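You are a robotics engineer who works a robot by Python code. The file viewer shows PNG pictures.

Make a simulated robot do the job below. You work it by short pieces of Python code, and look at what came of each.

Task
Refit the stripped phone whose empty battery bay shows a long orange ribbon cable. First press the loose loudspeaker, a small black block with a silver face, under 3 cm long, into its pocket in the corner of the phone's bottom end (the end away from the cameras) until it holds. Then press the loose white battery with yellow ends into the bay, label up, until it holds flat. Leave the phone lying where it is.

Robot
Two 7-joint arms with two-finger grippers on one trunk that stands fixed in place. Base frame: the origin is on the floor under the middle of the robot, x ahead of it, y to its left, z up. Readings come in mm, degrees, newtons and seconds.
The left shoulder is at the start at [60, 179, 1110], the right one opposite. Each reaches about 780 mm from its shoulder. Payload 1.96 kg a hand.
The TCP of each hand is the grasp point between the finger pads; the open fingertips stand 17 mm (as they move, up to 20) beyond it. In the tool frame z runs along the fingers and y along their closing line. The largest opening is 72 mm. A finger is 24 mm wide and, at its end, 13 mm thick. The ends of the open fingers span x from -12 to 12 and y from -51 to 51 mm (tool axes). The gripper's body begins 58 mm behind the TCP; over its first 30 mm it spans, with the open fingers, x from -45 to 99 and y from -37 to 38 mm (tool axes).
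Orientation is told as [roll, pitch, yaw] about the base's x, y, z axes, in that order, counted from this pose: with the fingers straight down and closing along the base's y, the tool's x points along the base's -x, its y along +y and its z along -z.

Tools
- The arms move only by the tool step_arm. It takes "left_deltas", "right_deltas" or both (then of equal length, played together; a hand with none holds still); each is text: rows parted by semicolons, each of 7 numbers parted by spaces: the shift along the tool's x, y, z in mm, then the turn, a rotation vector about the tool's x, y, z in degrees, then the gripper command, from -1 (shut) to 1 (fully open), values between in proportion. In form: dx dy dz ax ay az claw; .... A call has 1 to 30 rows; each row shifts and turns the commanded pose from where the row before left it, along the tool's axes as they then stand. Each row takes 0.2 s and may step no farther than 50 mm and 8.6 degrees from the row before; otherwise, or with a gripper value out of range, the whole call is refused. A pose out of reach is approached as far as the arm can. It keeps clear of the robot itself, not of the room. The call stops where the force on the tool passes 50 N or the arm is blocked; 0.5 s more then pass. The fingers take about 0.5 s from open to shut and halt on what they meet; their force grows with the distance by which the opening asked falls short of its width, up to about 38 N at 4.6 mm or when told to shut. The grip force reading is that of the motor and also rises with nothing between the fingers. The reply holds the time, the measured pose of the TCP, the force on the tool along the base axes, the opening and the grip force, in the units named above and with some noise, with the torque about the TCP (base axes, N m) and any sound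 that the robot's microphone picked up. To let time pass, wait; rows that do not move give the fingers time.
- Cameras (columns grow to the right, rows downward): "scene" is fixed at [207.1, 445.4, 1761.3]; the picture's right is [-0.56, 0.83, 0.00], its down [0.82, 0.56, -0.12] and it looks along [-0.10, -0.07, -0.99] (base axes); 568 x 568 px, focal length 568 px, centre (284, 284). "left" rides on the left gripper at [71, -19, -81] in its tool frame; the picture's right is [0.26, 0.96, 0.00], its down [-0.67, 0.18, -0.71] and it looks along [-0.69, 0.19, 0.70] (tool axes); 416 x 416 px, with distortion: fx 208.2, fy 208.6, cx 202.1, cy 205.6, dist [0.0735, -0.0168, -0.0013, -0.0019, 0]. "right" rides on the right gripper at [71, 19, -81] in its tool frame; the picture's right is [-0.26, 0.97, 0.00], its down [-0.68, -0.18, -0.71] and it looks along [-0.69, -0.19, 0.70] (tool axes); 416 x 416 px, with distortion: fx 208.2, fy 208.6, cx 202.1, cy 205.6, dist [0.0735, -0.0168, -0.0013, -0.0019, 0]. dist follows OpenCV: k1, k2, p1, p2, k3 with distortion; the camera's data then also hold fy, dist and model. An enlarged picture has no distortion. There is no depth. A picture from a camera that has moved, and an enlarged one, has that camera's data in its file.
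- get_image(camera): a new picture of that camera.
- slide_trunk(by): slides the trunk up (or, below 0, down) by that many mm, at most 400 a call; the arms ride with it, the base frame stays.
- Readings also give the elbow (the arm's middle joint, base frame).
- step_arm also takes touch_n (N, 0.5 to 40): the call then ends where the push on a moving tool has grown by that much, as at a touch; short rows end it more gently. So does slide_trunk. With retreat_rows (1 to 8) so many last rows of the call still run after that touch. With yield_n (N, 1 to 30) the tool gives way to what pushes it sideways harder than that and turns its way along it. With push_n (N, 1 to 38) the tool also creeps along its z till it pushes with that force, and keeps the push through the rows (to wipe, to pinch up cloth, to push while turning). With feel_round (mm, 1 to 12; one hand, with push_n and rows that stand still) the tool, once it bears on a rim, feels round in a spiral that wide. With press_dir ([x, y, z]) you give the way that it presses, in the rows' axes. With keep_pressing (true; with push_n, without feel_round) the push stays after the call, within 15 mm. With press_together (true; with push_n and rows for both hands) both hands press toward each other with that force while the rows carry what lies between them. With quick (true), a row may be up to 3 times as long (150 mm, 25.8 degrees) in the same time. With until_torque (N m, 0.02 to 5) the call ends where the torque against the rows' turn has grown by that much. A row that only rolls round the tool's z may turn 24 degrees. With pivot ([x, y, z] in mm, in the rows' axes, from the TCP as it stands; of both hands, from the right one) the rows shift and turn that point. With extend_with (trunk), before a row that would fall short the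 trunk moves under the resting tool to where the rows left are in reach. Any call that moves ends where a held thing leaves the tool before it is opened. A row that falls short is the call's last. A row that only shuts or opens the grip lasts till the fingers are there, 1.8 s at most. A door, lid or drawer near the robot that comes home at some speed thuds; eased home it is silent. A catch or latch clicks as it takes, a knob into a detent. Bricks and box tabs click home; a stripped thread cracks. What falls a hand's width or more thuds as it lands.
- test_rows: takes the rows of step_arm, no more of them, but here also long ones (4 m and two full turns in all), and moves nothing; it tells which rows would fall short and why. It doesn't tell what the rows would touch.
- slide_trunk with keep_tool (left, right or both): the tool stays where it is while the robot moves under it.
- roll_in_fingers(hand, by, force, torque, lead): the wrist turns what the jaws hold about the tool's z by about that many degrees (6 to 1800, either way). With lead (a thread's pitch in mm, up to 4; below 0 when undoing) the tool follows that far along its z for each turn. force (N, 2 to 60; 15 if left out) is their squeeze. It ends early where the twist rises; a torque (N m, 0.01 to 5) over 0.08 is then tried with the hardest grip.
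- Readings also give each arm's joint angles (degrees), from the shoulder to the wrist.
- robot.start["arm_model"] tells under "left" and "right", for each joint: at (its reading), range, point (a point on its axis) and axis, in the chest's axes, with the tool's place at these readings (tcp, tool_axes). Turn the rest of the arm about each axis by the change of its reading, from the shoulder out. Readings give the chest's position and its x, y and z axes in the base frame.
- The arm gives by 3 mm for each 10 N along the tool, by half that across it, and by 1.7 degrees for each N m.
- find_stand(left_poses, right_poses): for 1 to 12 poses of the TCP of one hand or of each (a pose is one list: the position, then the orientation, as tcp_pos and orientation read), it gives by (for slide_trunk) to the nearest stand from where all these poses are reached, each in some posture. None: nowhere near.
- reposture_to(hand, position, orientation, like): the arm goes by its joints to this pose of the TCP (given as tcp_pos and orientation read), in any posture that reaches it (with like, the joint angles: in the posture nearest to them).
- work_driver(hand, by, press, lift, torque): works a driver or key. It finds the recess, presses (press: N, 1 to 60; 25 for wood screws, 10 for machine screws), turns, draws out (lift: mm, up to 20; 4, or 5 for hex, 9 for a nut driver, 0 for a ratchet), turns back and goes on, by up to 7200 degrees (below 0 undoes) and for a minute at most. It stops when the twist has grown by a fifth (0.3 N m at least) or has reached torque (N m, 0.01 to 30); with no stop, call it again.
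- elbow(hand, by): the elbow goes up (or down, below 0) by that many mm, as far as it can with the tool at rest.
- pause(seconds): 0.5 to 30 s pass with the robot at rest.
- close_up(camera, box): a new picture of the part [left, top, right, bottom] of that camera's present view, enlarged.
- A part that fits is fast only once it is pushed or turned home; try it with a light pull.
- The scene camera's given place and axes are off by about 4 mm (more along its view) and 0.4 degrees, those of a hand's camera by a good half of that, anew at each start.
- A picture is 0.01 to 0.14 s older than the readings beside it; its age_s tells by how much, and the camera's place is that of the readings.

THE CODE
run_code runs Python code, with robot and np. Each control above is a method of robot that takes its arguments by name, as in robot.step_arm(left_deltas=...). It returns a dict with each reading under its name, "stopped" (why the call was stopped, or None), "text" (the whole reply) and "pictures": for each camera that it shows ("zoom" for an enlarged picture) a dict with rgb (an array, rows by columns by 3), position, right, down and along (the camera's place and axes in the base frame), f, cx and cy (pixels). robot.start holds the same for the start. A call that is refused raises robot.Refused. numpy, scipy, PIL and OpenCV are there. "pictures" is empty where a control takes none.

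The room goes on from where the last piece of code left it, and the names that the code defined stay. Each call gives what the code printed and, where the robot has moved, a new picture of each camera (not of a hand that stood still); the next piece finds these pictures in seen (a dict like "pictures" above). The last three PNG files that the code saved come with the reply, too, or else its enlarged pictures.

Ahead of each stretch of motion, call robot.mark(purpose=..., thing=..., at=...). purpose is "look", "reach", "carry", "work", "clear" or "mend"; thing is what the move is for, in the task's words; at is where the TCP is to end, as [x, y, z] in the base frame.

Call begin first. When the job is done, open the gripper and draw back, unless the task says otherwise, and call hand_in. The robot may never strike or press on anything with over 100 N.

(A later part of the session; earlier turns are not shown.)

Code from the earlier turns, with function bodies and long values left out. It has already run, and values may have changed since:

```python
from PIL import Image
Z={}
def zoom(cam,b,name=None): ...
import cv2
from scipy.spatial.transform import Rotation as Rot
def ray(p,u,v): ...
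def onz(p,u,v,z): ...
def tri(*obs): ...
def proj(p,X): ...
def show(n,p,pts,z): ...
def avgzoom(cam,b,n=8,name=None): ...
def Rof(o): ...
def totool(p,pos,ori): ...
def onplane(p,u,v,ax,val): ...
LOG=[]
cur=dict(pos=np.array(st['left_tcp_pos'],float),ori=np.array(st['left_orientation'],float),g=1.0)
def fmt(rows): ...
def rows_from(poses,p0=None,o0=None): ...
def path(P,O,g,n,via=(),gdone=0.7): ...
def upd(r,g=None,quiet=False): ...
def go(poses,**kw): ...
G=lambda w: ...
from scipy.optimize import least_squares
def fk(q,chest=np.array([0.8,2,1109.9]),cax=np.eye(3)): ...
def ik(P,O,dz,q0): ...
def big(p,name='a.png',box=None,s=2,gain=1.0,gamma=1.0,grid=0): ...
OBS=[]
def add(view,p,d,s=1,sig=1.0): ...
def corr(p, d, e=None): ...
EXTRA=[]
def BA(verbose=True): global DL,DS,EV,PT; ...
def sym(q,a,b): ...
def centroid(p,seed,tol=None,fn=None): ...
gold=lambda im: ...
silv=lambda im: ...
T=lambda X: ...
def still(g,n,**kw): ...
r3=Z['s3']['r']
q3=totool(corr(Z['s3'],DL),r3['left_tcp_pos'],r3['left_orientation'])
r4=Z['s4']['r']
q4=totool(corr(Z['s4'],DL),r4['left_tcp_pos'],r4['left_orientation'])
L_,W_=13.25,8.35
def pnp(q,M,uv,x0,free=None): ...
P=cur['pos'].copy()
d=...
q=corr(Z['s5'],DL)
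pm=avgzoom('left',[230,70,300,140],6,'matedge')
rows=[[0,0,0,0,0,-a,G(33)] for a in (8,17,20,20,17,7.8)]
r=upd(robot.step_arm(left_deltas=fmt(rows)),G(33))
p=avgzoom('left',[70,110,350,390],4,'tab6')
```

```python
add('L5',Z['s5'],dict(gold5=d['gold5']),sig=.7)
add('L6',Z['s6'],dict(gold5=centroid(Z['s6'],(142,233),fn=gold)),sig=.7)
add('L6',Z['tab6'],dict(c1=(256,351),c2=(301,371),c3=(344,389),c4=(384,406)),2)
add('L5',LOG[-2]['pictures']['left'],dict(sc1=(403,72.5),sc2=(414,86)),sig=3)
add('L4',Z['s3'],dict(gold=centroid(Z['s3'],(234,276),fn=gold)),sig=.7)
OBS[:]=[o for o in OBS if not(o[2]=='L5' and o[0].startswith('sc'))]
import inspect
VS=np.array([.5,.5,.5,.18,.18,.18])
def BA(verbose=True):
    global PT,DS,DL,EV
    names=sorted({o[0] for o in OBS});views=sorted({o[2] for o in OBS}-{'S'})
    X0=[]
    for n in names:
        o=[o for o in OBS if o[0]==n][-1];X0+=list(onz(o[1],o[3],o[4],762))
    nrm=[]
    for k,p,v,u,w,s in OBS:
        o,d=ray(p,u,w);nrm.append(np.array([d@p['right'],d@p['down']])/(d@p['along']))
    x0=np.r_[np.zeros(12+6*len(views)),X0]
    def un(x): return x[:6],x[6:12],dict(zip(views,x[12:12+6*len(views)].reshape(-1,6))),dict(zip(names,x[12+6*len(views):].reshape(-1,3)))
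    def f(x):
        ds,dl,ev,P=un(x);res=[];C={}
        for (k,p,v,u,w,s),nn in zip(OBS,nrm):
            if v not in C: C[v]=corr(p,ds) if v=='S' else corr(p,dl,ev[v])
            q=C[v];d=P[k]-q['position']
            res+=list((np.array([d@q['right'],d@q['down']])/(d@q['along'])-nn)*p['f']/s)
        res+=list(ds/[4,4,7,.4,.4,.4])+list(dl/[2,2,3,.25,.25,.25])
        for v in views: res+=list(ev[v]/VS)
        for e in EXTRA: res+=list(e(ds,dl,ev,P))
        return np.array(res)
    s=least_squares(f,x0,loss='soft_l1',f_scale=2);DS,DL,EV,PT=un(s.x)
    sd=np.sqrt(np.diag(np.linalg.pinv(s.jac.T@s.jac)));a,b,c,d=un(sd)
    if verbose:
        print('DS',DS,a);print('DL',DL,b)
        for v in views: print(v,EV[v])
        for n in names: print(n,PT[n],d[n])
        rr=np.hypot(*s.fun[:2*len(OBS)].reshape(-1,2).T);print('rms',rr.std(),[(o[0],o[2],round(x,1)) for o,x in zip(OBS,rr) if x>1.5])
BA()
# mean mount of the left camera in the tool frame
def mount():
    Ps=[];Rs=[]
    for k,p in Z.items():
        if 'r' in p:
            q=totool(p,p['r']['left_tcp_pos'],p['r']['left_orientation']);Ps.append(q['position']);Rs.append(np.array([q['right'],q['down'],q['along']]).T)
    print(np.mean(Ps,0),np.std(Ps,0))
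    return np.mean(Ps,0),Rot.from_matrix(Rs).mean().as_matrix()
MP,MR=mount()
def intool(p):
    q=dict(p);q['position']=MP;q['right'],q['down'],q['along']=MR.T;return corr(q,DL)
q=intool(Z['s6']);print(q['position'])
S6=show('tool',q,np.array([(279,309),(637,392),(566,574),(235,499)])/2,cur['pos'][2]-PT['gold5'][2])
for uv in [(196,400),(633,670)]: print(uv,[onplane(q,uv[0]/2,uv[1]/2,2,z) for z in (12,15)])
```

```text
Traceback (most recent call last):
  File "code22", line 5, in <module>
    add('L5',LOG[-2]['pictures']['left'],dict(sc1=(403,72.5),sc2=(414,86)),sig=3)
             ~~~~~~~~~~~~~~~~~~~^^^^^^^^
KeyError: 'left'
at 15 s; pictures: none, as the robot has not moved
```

```python
add('L4',Z['s3'],dict(gold=centroid(Z['s3'],(234,276),fn=gold)),sig=.7)
VS=np.array([.5,.5,.5,.18,.18,.18])
def BA(verbose=True):
    global PT,DS,DL,EV
    names=sorted({o[0] for o in OBS});views=sorted({o[2] for o in OBS}-{'S'})
    X0=[]
    for n in names:
        o=[o for o in OBS if o[0]==n][-1];X0+=list(onz(o[1],o[3],o[4],762))
    nrm=[]
    for k,p,v,u,w,s in OBS:
        o,d=ray(p,u,w);nrm.append(np.array([d@p['right'],d@p['down']])/(d@p['along']))
    x0=np.r_[np.zeros(12+6*len(views)),X0]
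    def un(x): return x[:6],x[6:12],dict(zip(views,x[12:12+6*len(views)].reshape(-1,6))),dict(zip(names,x[12+6*len(views):].reshape(-1,3)))
    def f(x):
        ds,dl,ev,P=un(x);res=[];C={}
        for (k,p,v,u,w,s),nn in zip(OBS,nrm):
            if v not in C: C[v]=corr(p,ds) if v=='S' else corr(p,dl,ev[v])
            q=C[v];d=P[k]-q['position']
            res+=list((np.array([d@q['right'],d@q['down']])/(d@q['along'])-nn)*p['f']/s)
        res+=list(ds/[4,4,7,.4,.4,.4])+list(dl/[2,2,3,.25,.25,.25])
        for v in views: res+=list(ev[v]/VS)
        for e in EXTRA: res+=list(e(ds,dl,ev,P))
        return np.array(res)
    s=least_squares(f,x0,loss='soft_l1',f_scale=2);DS,DL,EV,PT=un(s.x)
    sd=np.sqrt(np.diag(np.linalg.pinv(s.jac.T@s.jac)));a,b,c,d=un(sd)
    if verbose:
        print('DS',DS,a);print('DL',DL,b)
        for v in views: print(v,EV[v])
        for n in names: print(n,PT[n],d[n])
        rr=np.hypot(*s.fun[:2*len(OBS)].reshape(-1,2).T);print('rms',rr.std(),[(o[0],o[2],round(x,1)) for o,x in zip(OBS,rr) if x>1.5])
BA()
def mount():
    Ps=[];Rs=[]
    for k,p in Z.items():
        if 'r' in p:
            q=totool(p,p['r']['left_tcp_pos'],p['r']['left_orientation']);Ps.append(q['position']);Rs.append(np.array([q['right'],q['down'],q['along']]).T)
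    print(np.mean(Ps,0),np.std(Ps,0))
    return np.mean(Ps,0),Rot.from_matrix(Rs).mean().as_matrix()
MP,MR=mount()
def intool(p):
    q=dict(p);q['position']=MP;q['right'],q['down'],q['along']=MR.T;return corr(q,DL)
q=intool(Z['s6']);print(q['position'])
S6=show('tool',q,np.array([(279,309),(637,392),(566,574),(235,499)])/2,cur['pos'][2]-PT['gold5'][2])
for uv in [(196,400),(633,670)]: print(uv,[onplane(q,uv[0]/2,uv[1]/2,2,z) for z in (12,15)])
```

```text
DS [ 1.04  2.62 -0.29 -0.39  0.28  0.12] [3.55 3.79 4.43 0.22 0.21 0.21]
DL [ 0.36  0.84  1.71 -0.23  0.12 -0.14] [0.78 1.74 1.83 0.23 0.21 0.21]
L0 [-0.06  0.05  0.18  0.05  0.01  0.1 ]
L1 [ 0.16 -0.01 -0.11 -0.06 -0.13  0.06]
L2 [-0.04  0.05  0.07  0.02  0.   -0.02]
L3 [ 0.1   0.28 -0.16  0.06 -0.01  0.03]
L4 [-0.17 -0.47  0.04 -0.1   0.03 -0.09]
L5 [ 0.09  0.03  0.05  0.   -0.03  0.01]
L6 [-0.1   0.   -0.07 -0.    0.04  0.  ]
bigcam [ 82.44 638.24 768.82] [1.43 2.38 4.84]
c1 [294.72 338.92 760.61] [0.82 0.86 2.62]
c2 [289.12 352.15 760.54] [0.81 0.87 2.62]
c3 [283.52 365.37 760.46] [0.81 0.87 2.62]
c4 [277.87 378.66 760.47] [0.81 0.88 2.6 ]
conn [125.08 659.84 763.65] [1.33 2.33 4.42]
gold [244.2  299.39 760.96] [0.74 0.8  2.66]
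gold5 [243.74 298.86 762.1 ] [0.63 0.74 2.64]
mat [227.36 340.71 760.58] [0.73 0.79 2.72]
sc1 [230.39 393.98 767.3 ] [0.73 0.88 2.58]
sc2 [240.6  401.08 767.32] [0.76 0.9  2.57]
silver [233.22 304.61 761.11] [0.72 0.78 2.68]
smallcam [ 94.25 623.39 768.51] [1.32 2.28 5.05]
star [ 85.35 672.   764.75] [1.49 2.52 4.47]
rms 0.25337387375023435 []
[ 70.97 -19.91 -79.83] [0.4  0.91 0.48]
[ 69.32 -19.09 -79.24]
tool
[[  6.43 -12.6   26.7 ]
 [  6.7   13.19  26.7 ]
 [-10.24  13.57  26.7 ]
 [-10.01 -12.54  26.7 ]]
  len 25.8 ang 89.4
  len 16.9 ang 178.7
  len 26.1 ang -89.5
  len 16.4 ang -0.2
 mean [-1.78  0.41 26.7 ]
(196, 400) [array([  7.69, -17.13,  12.  ]), array([  5.67, -17.07,  15.  ])]
(633, 670) [array([-6.13, 16.33, 12.  ]), array([-8.61, 17.49, 15.  ])]
at 15 s; pictures: none, as the robot has not moved
```

```python
def rel(rows,**kw): return upd(robot.step_arm(left_deltas=fmt(rows),**kw),rows[-1][6])
g=G(33)
rows=[[-1.2,.2,2.5,0,0,0,g],[-1.0,.2,3,0,0,0,g],[0,0,2,0,0,0,g]]+[[0,0,1,0,0,0,g]]*9
r=rel(rows,touch_n=2.5)
p=avgzoom('left',[150,120,250,220],6,'s7');p['r']=r;big(p,gamma=.7)
```

```text
t: 16.7
left_tcp_pos: [233.1, 304.7, 780.2]
left_orientation: [0.0, 0.1, 45.6]
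left_force: [-0.4, 0.3, 0.5]
left_moment: [-0.01, 0.01, 0.0]
left_width: 33.1
left_grip_force: 0.1
left_joint angles: [53.3, 67.0, 12.2, 129.6, 35.5, -19.4, -36.6]
left_elbow: [224.0, 383.7, 1275.8]
left joints allow a turn about the tool's z of: [270.0, -290.0]
chest position: [1.6, 1.0, 1199.7]
stopped in row 8 (left hand): the force on the tool changed by as much as was asked; the commanded pose now lies on the row's line, as far along as the tool got
at 17 s; pictures: scene, left, a.png
```

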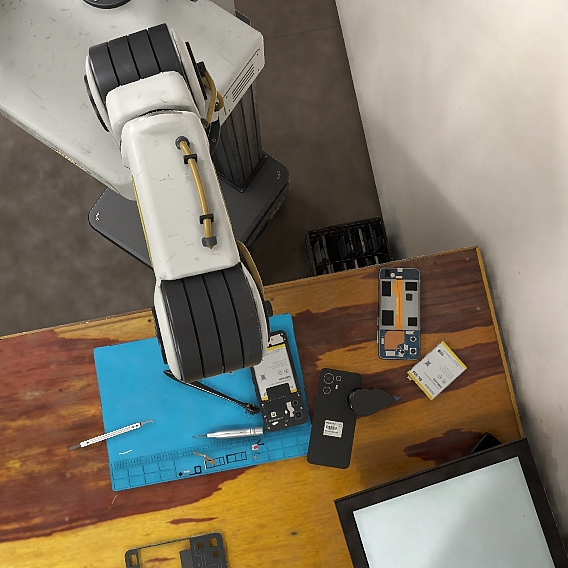

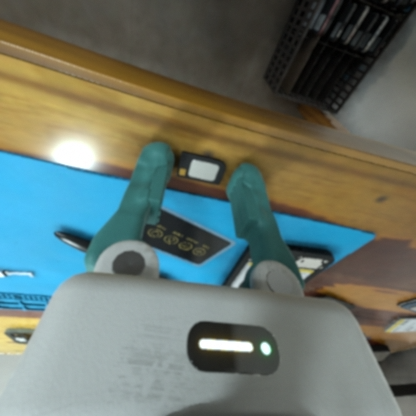

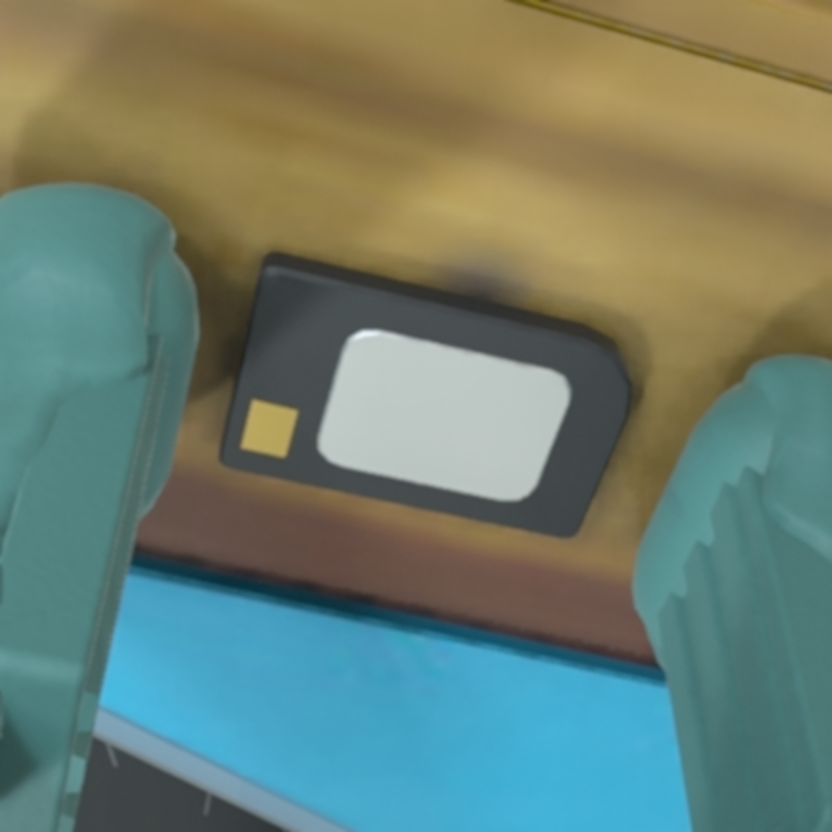

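```python
from scipy.ndimage import map_coordinates, gaussian_filter1d
def ortho(q,c,ex,ey,w,h,res=0.05):
    xs=(np.arange(int(w/res))-int(w/res)/2+.5)*res;ys=(np.arange(int(h/res))-int(h/res)/2+.5)*res
    X=np.array(c,float)+xs[None,:,None]*np.array(ex,float)+ys[:,None,None]*np.array(ey,float)
    uv=proj(q,X.reshape(-1,3)).reshape(len(ys),len(xs),2).astype(np.float32)
    im=(q['avg'] if 'avg' in q else q['rgb']).astype(np.float32)
    return cv2.remap(im,uv[...,0],uv[...,1],cv2.INTER_CUBIC),xs,ys
def edge(q,A,B,n,rng=0.8,N=15,ch=None):
    # strongest edge near the 3D segment A-B, searched along n; returns 3D points
    im=q['avg'] if 'avg' in q else q['rgb'].astype(float);out=[];n=np.array(n,float)
    s=np.arange(-rng,rng,0.01)
    for t in np.linspace(0,1,N):
        X=(1-t)*np.array(A,float)+t*np.array(B,float);uv=proj(q,X+s[:,None]*n)
        v=np.array([gaussian_filter1d(map_coordinates(im[...,c],[uv[:,1],uv[:,0]],order=1),8,order=1,mode='nearest') for c in range(3)])
        m=np.linalg.norm(v,axis=0) if ch is None else np.array(ch)@v
        out.append(X+s[np.argmax(m)]*n)
    return np.array(out)
def rect(q,c,ex,hx,hy,fx=.55,fy=.45,rng=1.2,**kw):
    ex=np.array(ex,float);ey=np.cross([0,0,1],ex);c=np.array(c,float);o=[];an=[]
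    for n,t,h,l in((ex,ey,hx,hy*fy),(-ex,-ey,hx,hy*fy),(ey,-ex,hy,hx*fx),(-ey,ex,hy,hx*fx)):
        P=edge(q,c+n*h-t*l,c+n*h+t*l,n,rng,**kw)-c;o.append(np.median(P@n));an.append(-np.degrees(np.polyfit(P@t,P@n,1)[0]))
    return c+ex*(o[0]-o[1])/2+ey*(o[2]-o[3])/2,np.array([o[0]+o[1],o[2]+o[3]]),np.array(an)
for k,c,ex in(('s2',[0,0,33.8],[1,0,0]),('s3',[-1,1.7,18.5],[1,0,0]),('s6',[-1.8,.4,27],[0,1,0]),('s7',[0,0,18.5],[0,1,0])):
    q=intool(Z[k]);a=rect(q,c,ex,13.1,8.3);b=rect(q,a[0]+np.array(ex)*0.8,ex,7.9,5.6,ch=[-1,-1,-1]);print(k,a,b)
```

```text
s2 (array([ 0.87,  0.19, 33.8 ]), array([25.68, 16.82]), array([-2.96, -0.12,  0.28,  1.39])) (array([ 2.29,  0.29, 33.8 ]), array([15.9 , 11.41]), array([0.38, 0.54, 0.33, 0.25]))
s3 (array([-0.45,  1.95, 18.5 ]), array([26.63, 16.38]), array([ 0.1 ,  0.53, -0.46,  3.59])) (array([ 0.19,  2.01, 18.5 ]), array([16.12, 11.34]), array([0.75, 0.82, 0.96, 2.62]))
s6 (array([-1.53,  0.5 , 27.  ]), array([26.44, 17.7 ]), array([-0.41, -0.05, -0.04,  0.41])) (array([-2.38,  1.57, 27.  ]), array([15.75, 11.54]), array([-0.27, -0.15, -0.05,  0.38]))
s7 (array([ 0.2 , -0.14, 18.5 ]), array([26.42, 16.85]), array([-0.14, -8.91, -0.22, -0.07])) (array([-0.17,  0.76, 18.5 ]), array([15.89, 11.67]), array([-0.36,  0.23, -0.19, -0.06]))
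at 17 s; pictures: none, as the robot has not moved
```

```python
r=rel([[0,0,.5,0,0,0,G(28)],[0,0,0,0,0,0,G(28)],[0,0,0,0,0,0,G(28)]])
p=avgzoom('left',[150,120,250,220],4,'s8');p['r']=r
r=still(G(24.8),3)
p=avgzoom('left',[150,120,250,220],4,'s9');p['r']=r;big(p,gamma=.7)
for k in('s8','s9'):
    q=intool(Z[k]);print(rect(q,[-.17,.76,18.5],[0,1,0],7.9,5.6,ch=[-1,-1,-1]))
```

```text
t: 17.7
left_tcp_pos: [232.8, 305.0, 780.1]
left_orientation: [0.1, 0.0, 45.7]
left_force: [-0.9, 1.3, 1.7]
left_mean force: [-1.48, 0.32, 2.46]
left_moment: [0.04, 0.05, -0.01]
left_width: 28.3
left_grip_force: 0.4
left_joint angles: [53.3, 67.1, 12.2, 129.5, 35.3, -19.6, -36.5]
left_elbow: [221.7, 383.5, 1273.3]
left joints allow a turn about the tool's z of: [270.0, -290.0]
chest position: [1.2, 0.9, 1199.7]
t: 19.0
left_tcp_pos: [233.4, 304.5, 780.0]
left_orientation: [0.1, 0.1, 45.6]
left_force: [0.5, 0.6, -0.1]
left_mean force: [-0.4, 0.48, 1.86]
left_moment: [-0.01, 0.03, -0.01]
left_width: 25.6
left_grip_force: 0.0
left_joint angles: [53.1, 67.0, 12.1, 129.5, 35.6, -19.4, -36.5]
left_elbow: [221.1, 381.6, 1274.4]
left joints allow a turn about the tool's z of: [270.0, -290.0]
chest position: [1.7, 0.9, 1199.7]
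(array([-0.26,  0.28, 18.5 ]), array([15.9 , 11.67]), array([-0.15,  0.14, -0.21, -0.08]))
(array([-0.24,  1.01, 18.5 ]), array([15.89, 11.7 ]), array([0.2 , 0.41, 0.06, 0.12]))
at 19 s; pictures: scene, left, a.png
```

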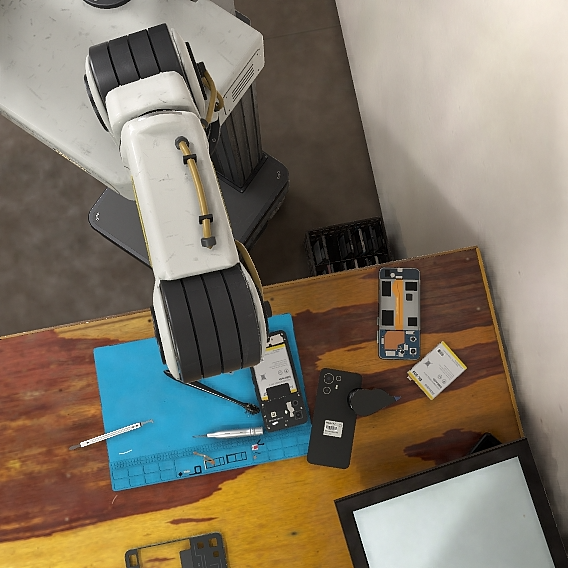

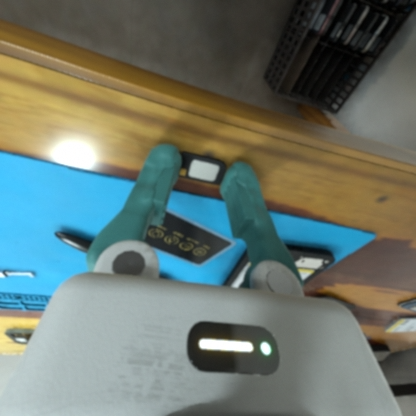

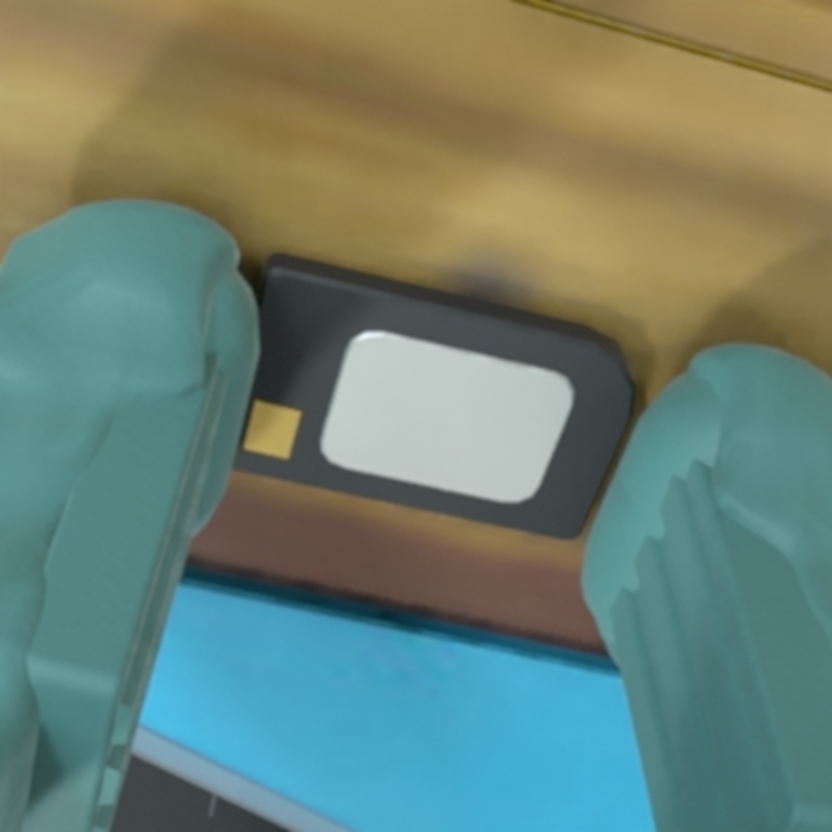

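```python
r=still(G(21.7),3)
p=avgzoom('left',[150,120,250,220],4,'s10');p['r']=r;big(p,gamma=.7)
print(rect(intool(p),[-.17,.76,18.5],[0,1,0],7.9,5.6,ch=[-1,-1,-1]))
```

```text
t: 20.7
left_tcp_pos: [233.4, 304.7, 779.8]
left_orientation: [0.0, -0.2, 45.8]
left_force: [-0.4, 0.3, 0.6]
left_mean force: [-0.37, 0.01, 2.51]
left_moment: [0.01, -0.04, -0.03]
left_width: 21.8
left_grip_force: 33.5
left_joint angles: [53.3, 67.1, 12.3, 129.5, 35.3, -19.8, -36.4]
left_elbow: [222.0, 383.8, 1273.8]
left joints allow a turn about the tool's z of: [270.0, -290.0]
chest position: [1.5, 0.9, 1199.7]
(array([-0.54,  1.  , 18.5 ]), array([15.94, 11.69]), array([0.13, 0.84, 0.33, 0.17]))
at 21 s; pictures: scene, left, a.png
```

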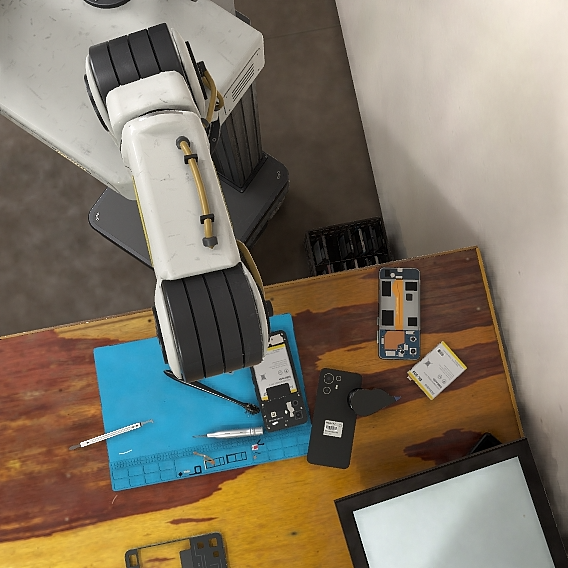

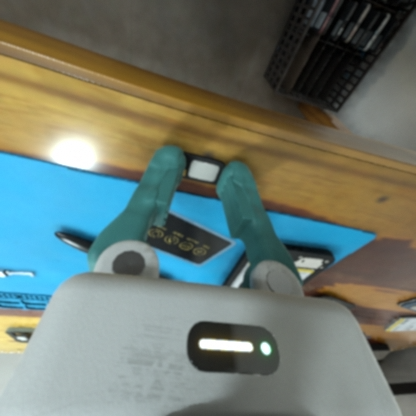

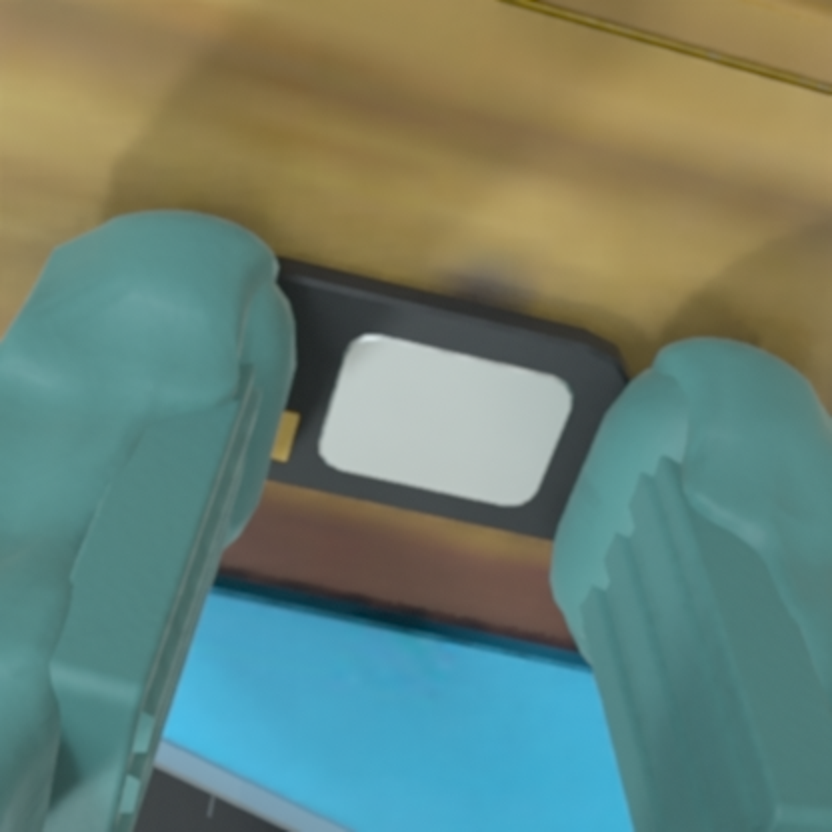

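```python
qs=corr(Z['ph_bot'],DS);Pk=show('pocket',qs,[(305,98),(494,103),(494,225),(305,221)],765)
robot.mark(purpose='carry',thing='loudspeaker',at=[float(Pk.mean(0)[0]),float(Pk.mean(0)[1]),787])
g=G(21.7)
r=rel([[0,0,-d,0,0,0,g] for d in (1.5,4,8,8,5)])
p=avgzoom('left',[150,120,250,220],4,'s11');p['r']=r;big(p,gamma=.7)
print(rect(intool(p),[-.17,.76,18.5],[0,1,0],7.9,5.6,ch=[-1,-1,-1]))
```

```text
pocket
[[-30.38 546.07 765.  ]
 [-46.22 570.97 765.  ]
 [-30.02 581.25 765.  ]
 [-14.08 556.49 765.  ]]
  len 29.5 ang 122.5
  len 19.2 ang 32.4
  len 29.4 ang -57.2
  len 19.3 ang -147.4
 mean [-30.17 563.7  765.  ]
t: 21.4
left_tcp_pos: [232.1, 303.9, 786.9]
left_orientation: [-0.1, -0.1, 45.8]
left_force: [-0.5, -0.2, 0.0]
left_moment: [-0.03, 0.01, 0.01]
left_width: 23.6
left_grip_force: 0.2
left_joint angles: [53.2, 65.4, 12.2, 130.8, 35.5, -19.2, -36.4]
left_elbow: [224.4, 382.8, 1278.4]
left joints allow a turn about the tool's z of: [270.0, -290.0]
chest position: [1.6, 0.8, 1199.7]
stopped in row 3 (left hand): the held thing left the tool; the commanded pose is now the measured one
(array([-0.27,  0.32, 18.5 ]), array([16.69, 11.48]), array([ -6.58, -13.82,   7.68,   0.25]))
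at 21 s; pictures: scene, left, a.png
```

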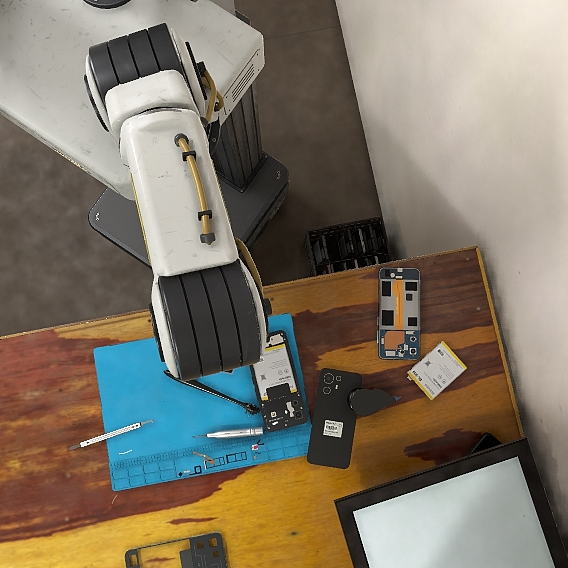

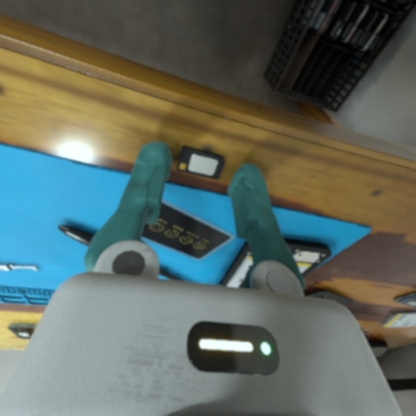

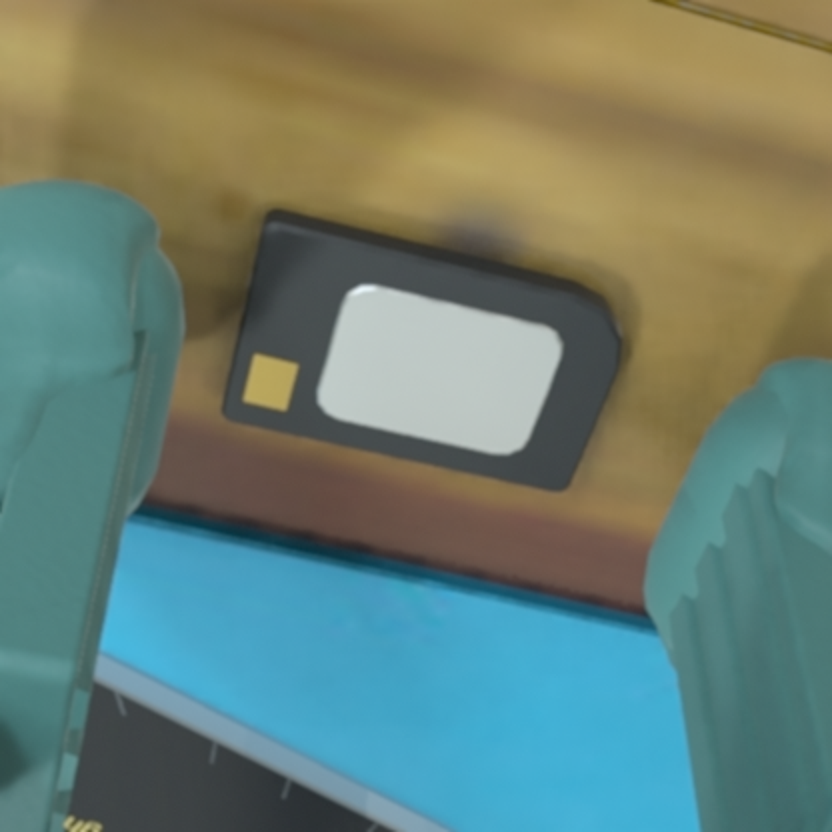

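```python
def silver(p,c,ex=[0,1,0]):
    q=intool(p);c=np.array(c,float)
    for i in range(4):
        c,sz,an=rect(q,c,ex,7.95,5.8,ch=[-1,-1,-1],rng=2.0 if i==0 else .8)
        k=(15.89+11.68)/sz.sum();c=q['position']+(c-q['position'])*k
    return c,sz,an
c,sz,an=silver(Z['s11'],[-1,1,25]);print(c,sz,an)
robot.mark(purpose='mend',thing='loudspeaker',at=[233.3,304.7,779.8])
dx=c[0]+0.2;dy=c[1]-0.9
g=G(29)
r=rel([[dx/2,dy/2,2,0,0,0,g],[dx/2,dy/2,2.5,0,0,0,g],[0,0,1.5,0,0,0,g]]+[[0,0,1,0,0,0,g]]*6,touch_n=3)
p=avgzoom('left',[150,120,250,220],3,'s12');p['r']=r;print(silver(p,[0,1,18.5]))
r=rel([[0,0,1.5,0,0,0,g],[0,0,0,0,0,0,G(19)],[0,0,0,0,0,0,G(19)],[0,0,0,0,0,0,G(19)]])
p=avgzoom('left',[150,120,250,220],3,'s13');p['r']=r;print(silver(p,[0,1,18.5]));big(p,gamma=.7)
```

```text
[-0.55  0.58 24.32] [15.92 11.64] [0.03 0.07 0.04 0.19]
t: 23.3
left_tcp_pos: [234.0, 305.8, 780.1]
left_orientation: [0.0, 0.2, 45.7]
left_force: [-0.3, -0.6, 0.8]
left_moment: [0.02, -0.01, -0.04]
left_width: 29.1
left_grip_force: 0.1
left_joint angles: [53.1, 67.0, 12.1, 129.6, 35.1, -19.4, -36.2]
left_elbow: [222.6, 384.7, 1272.2]
left joints allow a turn about the tool's z of: [270.0, -290.0]
chest position: [1.6, 1.0, 1199.7]
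stopped in row 7 (left hand): the force on the tool changed by as much as was asked; the commanded pose now lies on the row's line, as far along as the tool got
(array([-0.47,  0.49, 18.54]), array([15.89, 11.68]), array([-0.07,  0.23,  0.2 ,  0.07]))
t: 24.8
left_tcp_pos: [234.0, 305.7, 779.8]
left_orientation: [0.0, 0.2, 45.7]
left_force: [0.0, 0.6, 3.1]
left_mean force: [-0.03, 0.02, 3.24]
left_moment: [-0.01, -0.03, 0.01]
left_width: 22.6
left_grip_force: 18.5
left_joint angles: [53.0, 67.1, 12.0, 129.4, 35.1, -19.5, -36.1]
left_elbow: [222.4, 380.8, 1272.9]
left joints allow a turn about the tool's z of: [270.0, -290.0]
chest position: [1.5, 0.7, 1199.7]
(array([-0.78,  1.11, 18.18]), array([15.89, 11.69]), array([ 0.  ,  0.59, -0.33, -0.16]))
at 25 s; pictures: scene, left, a.png
```

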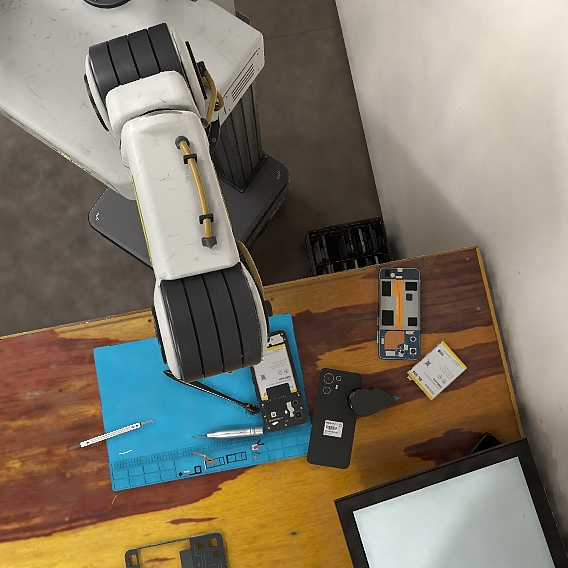

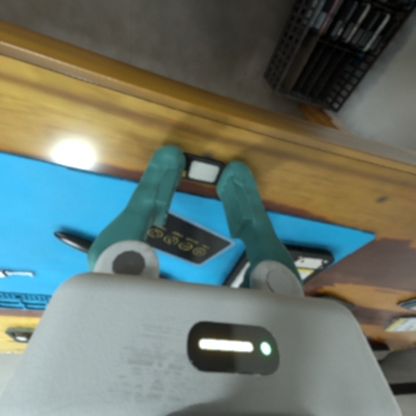

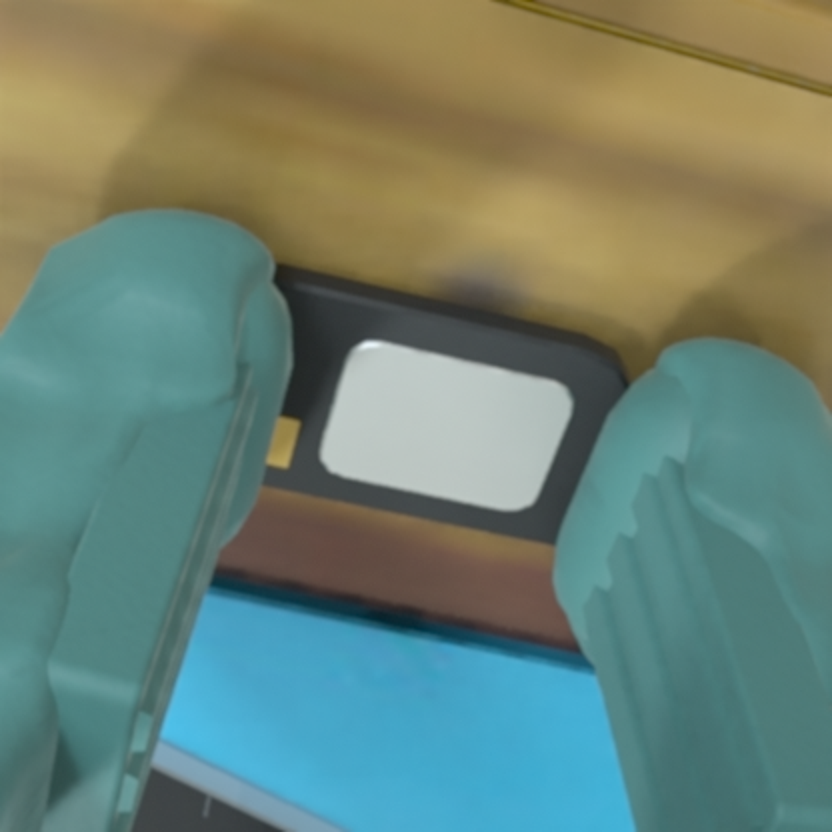

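```python
robot.mark(purpose='carry',thing='loudspeaker',at=[float(Pk.mean(0)[0]),float(Pk.mean(0)[1]),787])
g=G(19)
r=rel([[0,0,-d,0,0,0,g] for d in (1,2,4,6,6,4)])
p=avgzoom('left',[150,120,250,220],4,'s14');p['r']=r;big(p,gamma=.7)
print(silver(p,[-.7,1,18.3]))
```

```text
t: 26.7
left_tcp_pos: [233.1, 304.8, 800.7]
left_orientation: [0.0, 0.2, 45.7]
left_force: [-0.4, -0.3, 0.2]
left_moment: [0.03, 0.0, 0.0]
left_width: 23.5
left_grip_force: 0.4
left_joint angles: [52.2, 61.7, 11.8, 133.1, 36.4, -17.7, -35.9]
left_elbow: [220.4, 376.5, 1297.0]
left joints allow a turn about the tool's z of: [270.0, -290.0]
chest position: [1.6, 0.9, 1199.7]
(array([-0.78,  1.03, 18.37]), array([15.89, 11.68]), array([-0.02,  0.41, -0.39, -0.01]))
at 27 s; pictures: scene, left, a.png
```

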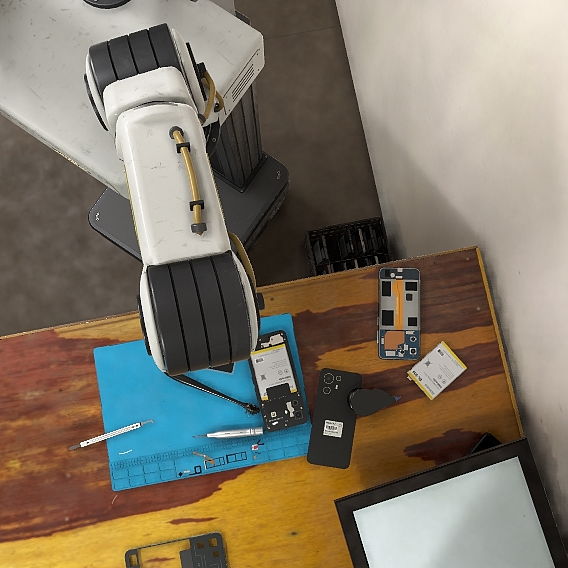

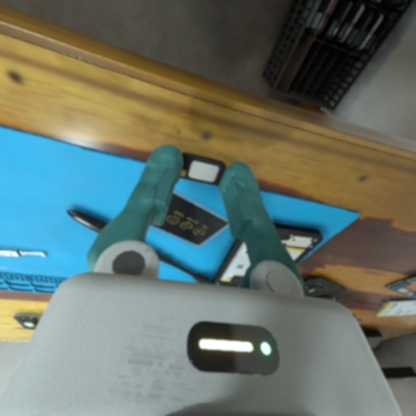

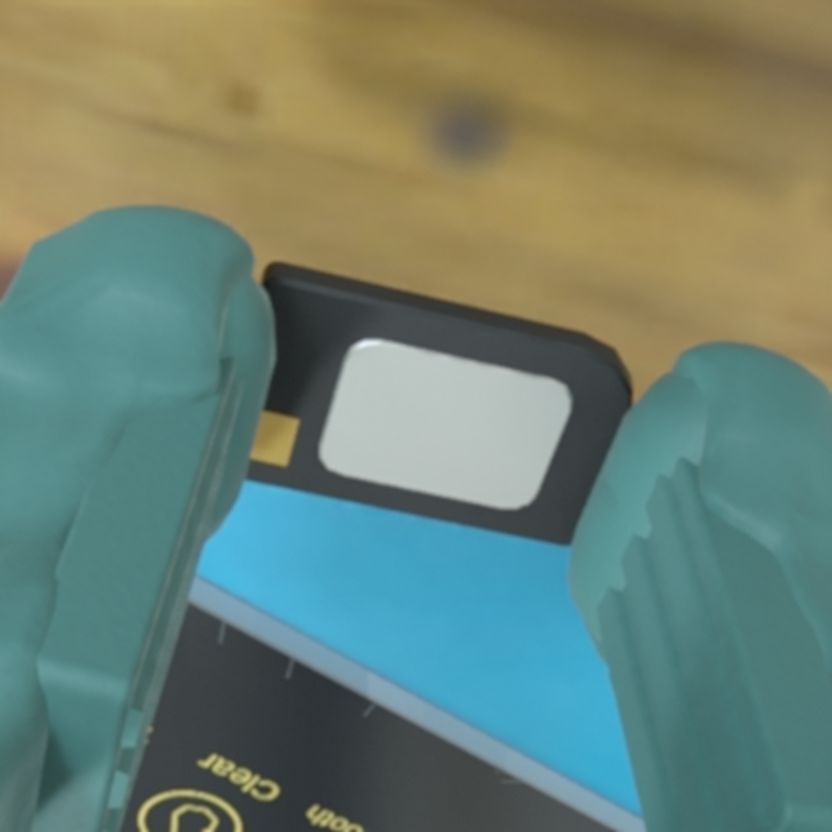

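```python
def gap(p):
    q=intool(p)
    a=edge(q,[2,-12.8,14],[5,-12.8,14],[0,1,0],2.5,ch=[1,-1,0]);b=edge(q,[-2,11.5,14],[3,11.5,14],[0,1,0],2.5,ch=[-1,1,0])
    return np.median(b[:,1])-np.median(a[:,1])
for k in('s9','s10','s13','s14'):print(k,Z[k]['r']['left_width'],gap(Z[k]))
for i in range(3):
    p=robot.close_up(camera='left',box=[150,120,250,220])['pictures']['zoom'];print(gap(p),silver(p,[-.7,1,18.3]))
big(p,gamma=.7)
```

```text
s9 25.6 25.05999999999998
s10 21.8 20.49000000000008
s13 22.6 20.820000000000075
s14 23.5 22.99000000000003
22.95000000000003 (array([-0.78,  1.03, 18.37]), array([15.89, 11.68]), array([ 0.01,  0.49, -0.34, -0.05]))
22.96000000000003 (array([-0.78,  1.03, 18.37]), array([15.89, 11.68]), array([ 0.04,  0.33, -0.4 , -0.04]))
22.970000000000027 (array([-0.78,  1.03, 18.37]), array([15.89, 11.68]), array([ 0.06,  0.43, -0.33, -0.04]))
at 27 s; pictures: a.png
```

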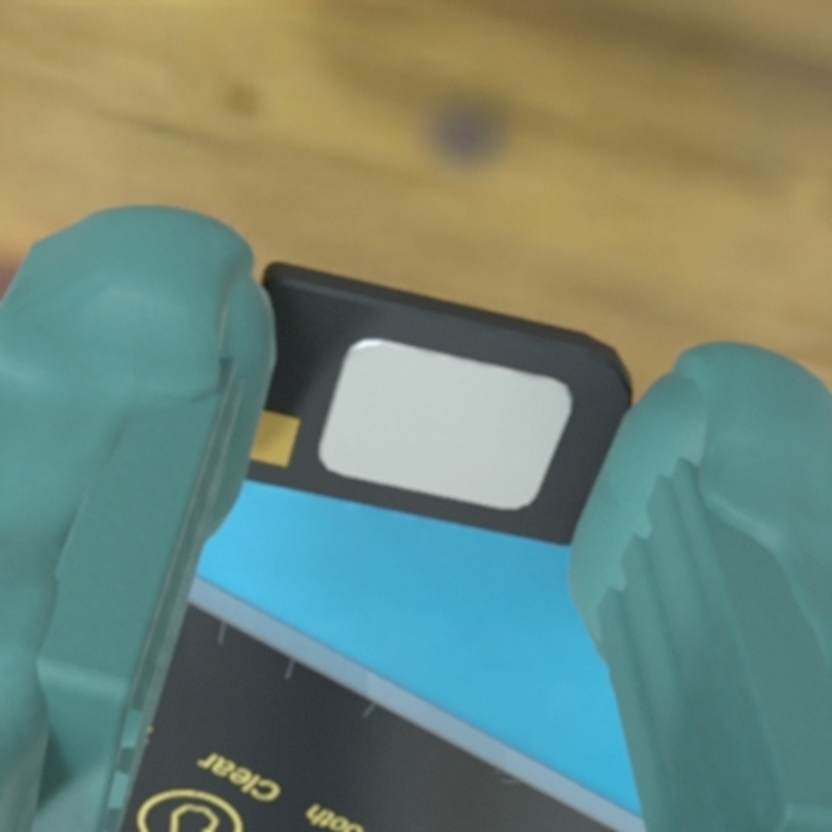

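```python
pc=Pk.mean(0)
pz=path([pc[0],pc[1],808],[0,0,32.5],G(19),16,via=[[112,445,800]])
print(robot.test_rows(left_deltas=fmt(rows_from(pz)))['text'])
r=go(pz)
p=avgzoom('left',[130,100,250,220],6,'p1');p['r']=r;big(p,gamma=.7)
print(silver(p,[-.7,1,18.3]))
```

```text
every row is in reach
t: 30.5
left_tcp_pos: [-30.3, 561.5, 807.0]
left_orientation: [-0.1, 0.0, 32.4]
left_force: [0.7, 0.1, -0.3]
left_moment: [-0.05, -0.01, -0.02]
left_width: 22.6
left_grip_force: 18.8
left_joint angles: [105.3, 65.0, 2.1, 96.3, -5.3, 18.8, -67.0]
left_elbow: [-6.8, 429.0, 1281.1]
left joints allow a turn about the tool's z of: [140.0, -290.0]
chest position: [0.3, 2.7, 1198.2]
(array([-0.54,  1.02, 17.84]), array([15.85, 11.71]), array([ 0.1 ,  0.63, -0.39, -0.59]))
at 30 s; pictures: scene, left, a.png
```

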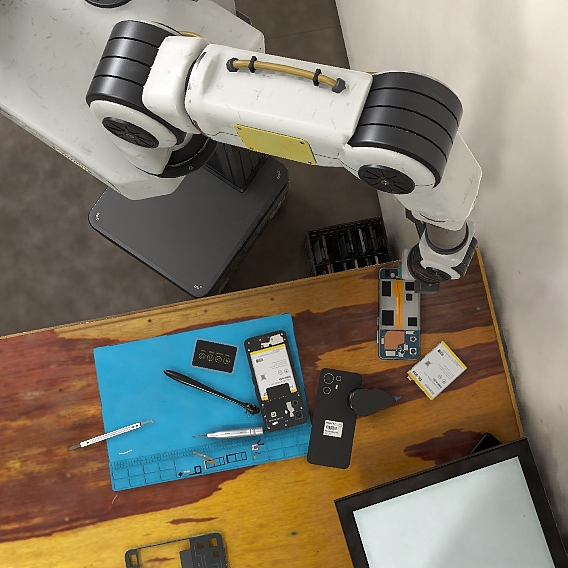

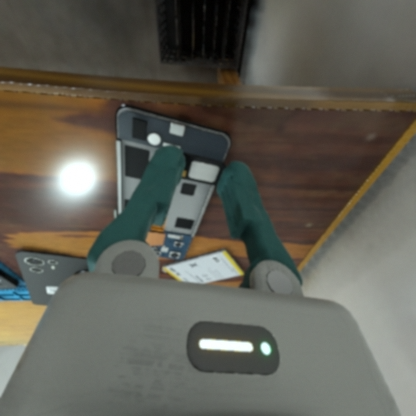

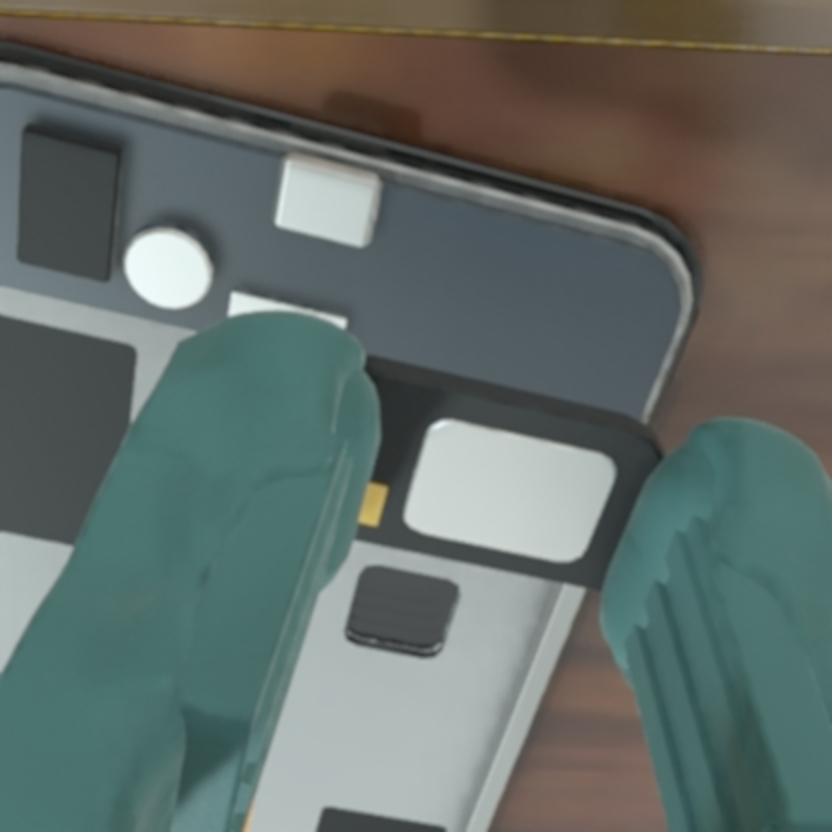

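```python
p=avgzoom('left',[164,105,234,175],8,'p1b');p['r']=r;big(p,'a.png',gamma=.7)
p=avgzoom('left',[90,95,290,295],4,'p1w');big(p,'b.png',gamma=.8)
p=avgzoom('left',[140,185,250,295],4,'p1c');big(p,'c.png',gamma=.8)
```

```text
at 30 s; pictures: a.png, b.png, c.png
```

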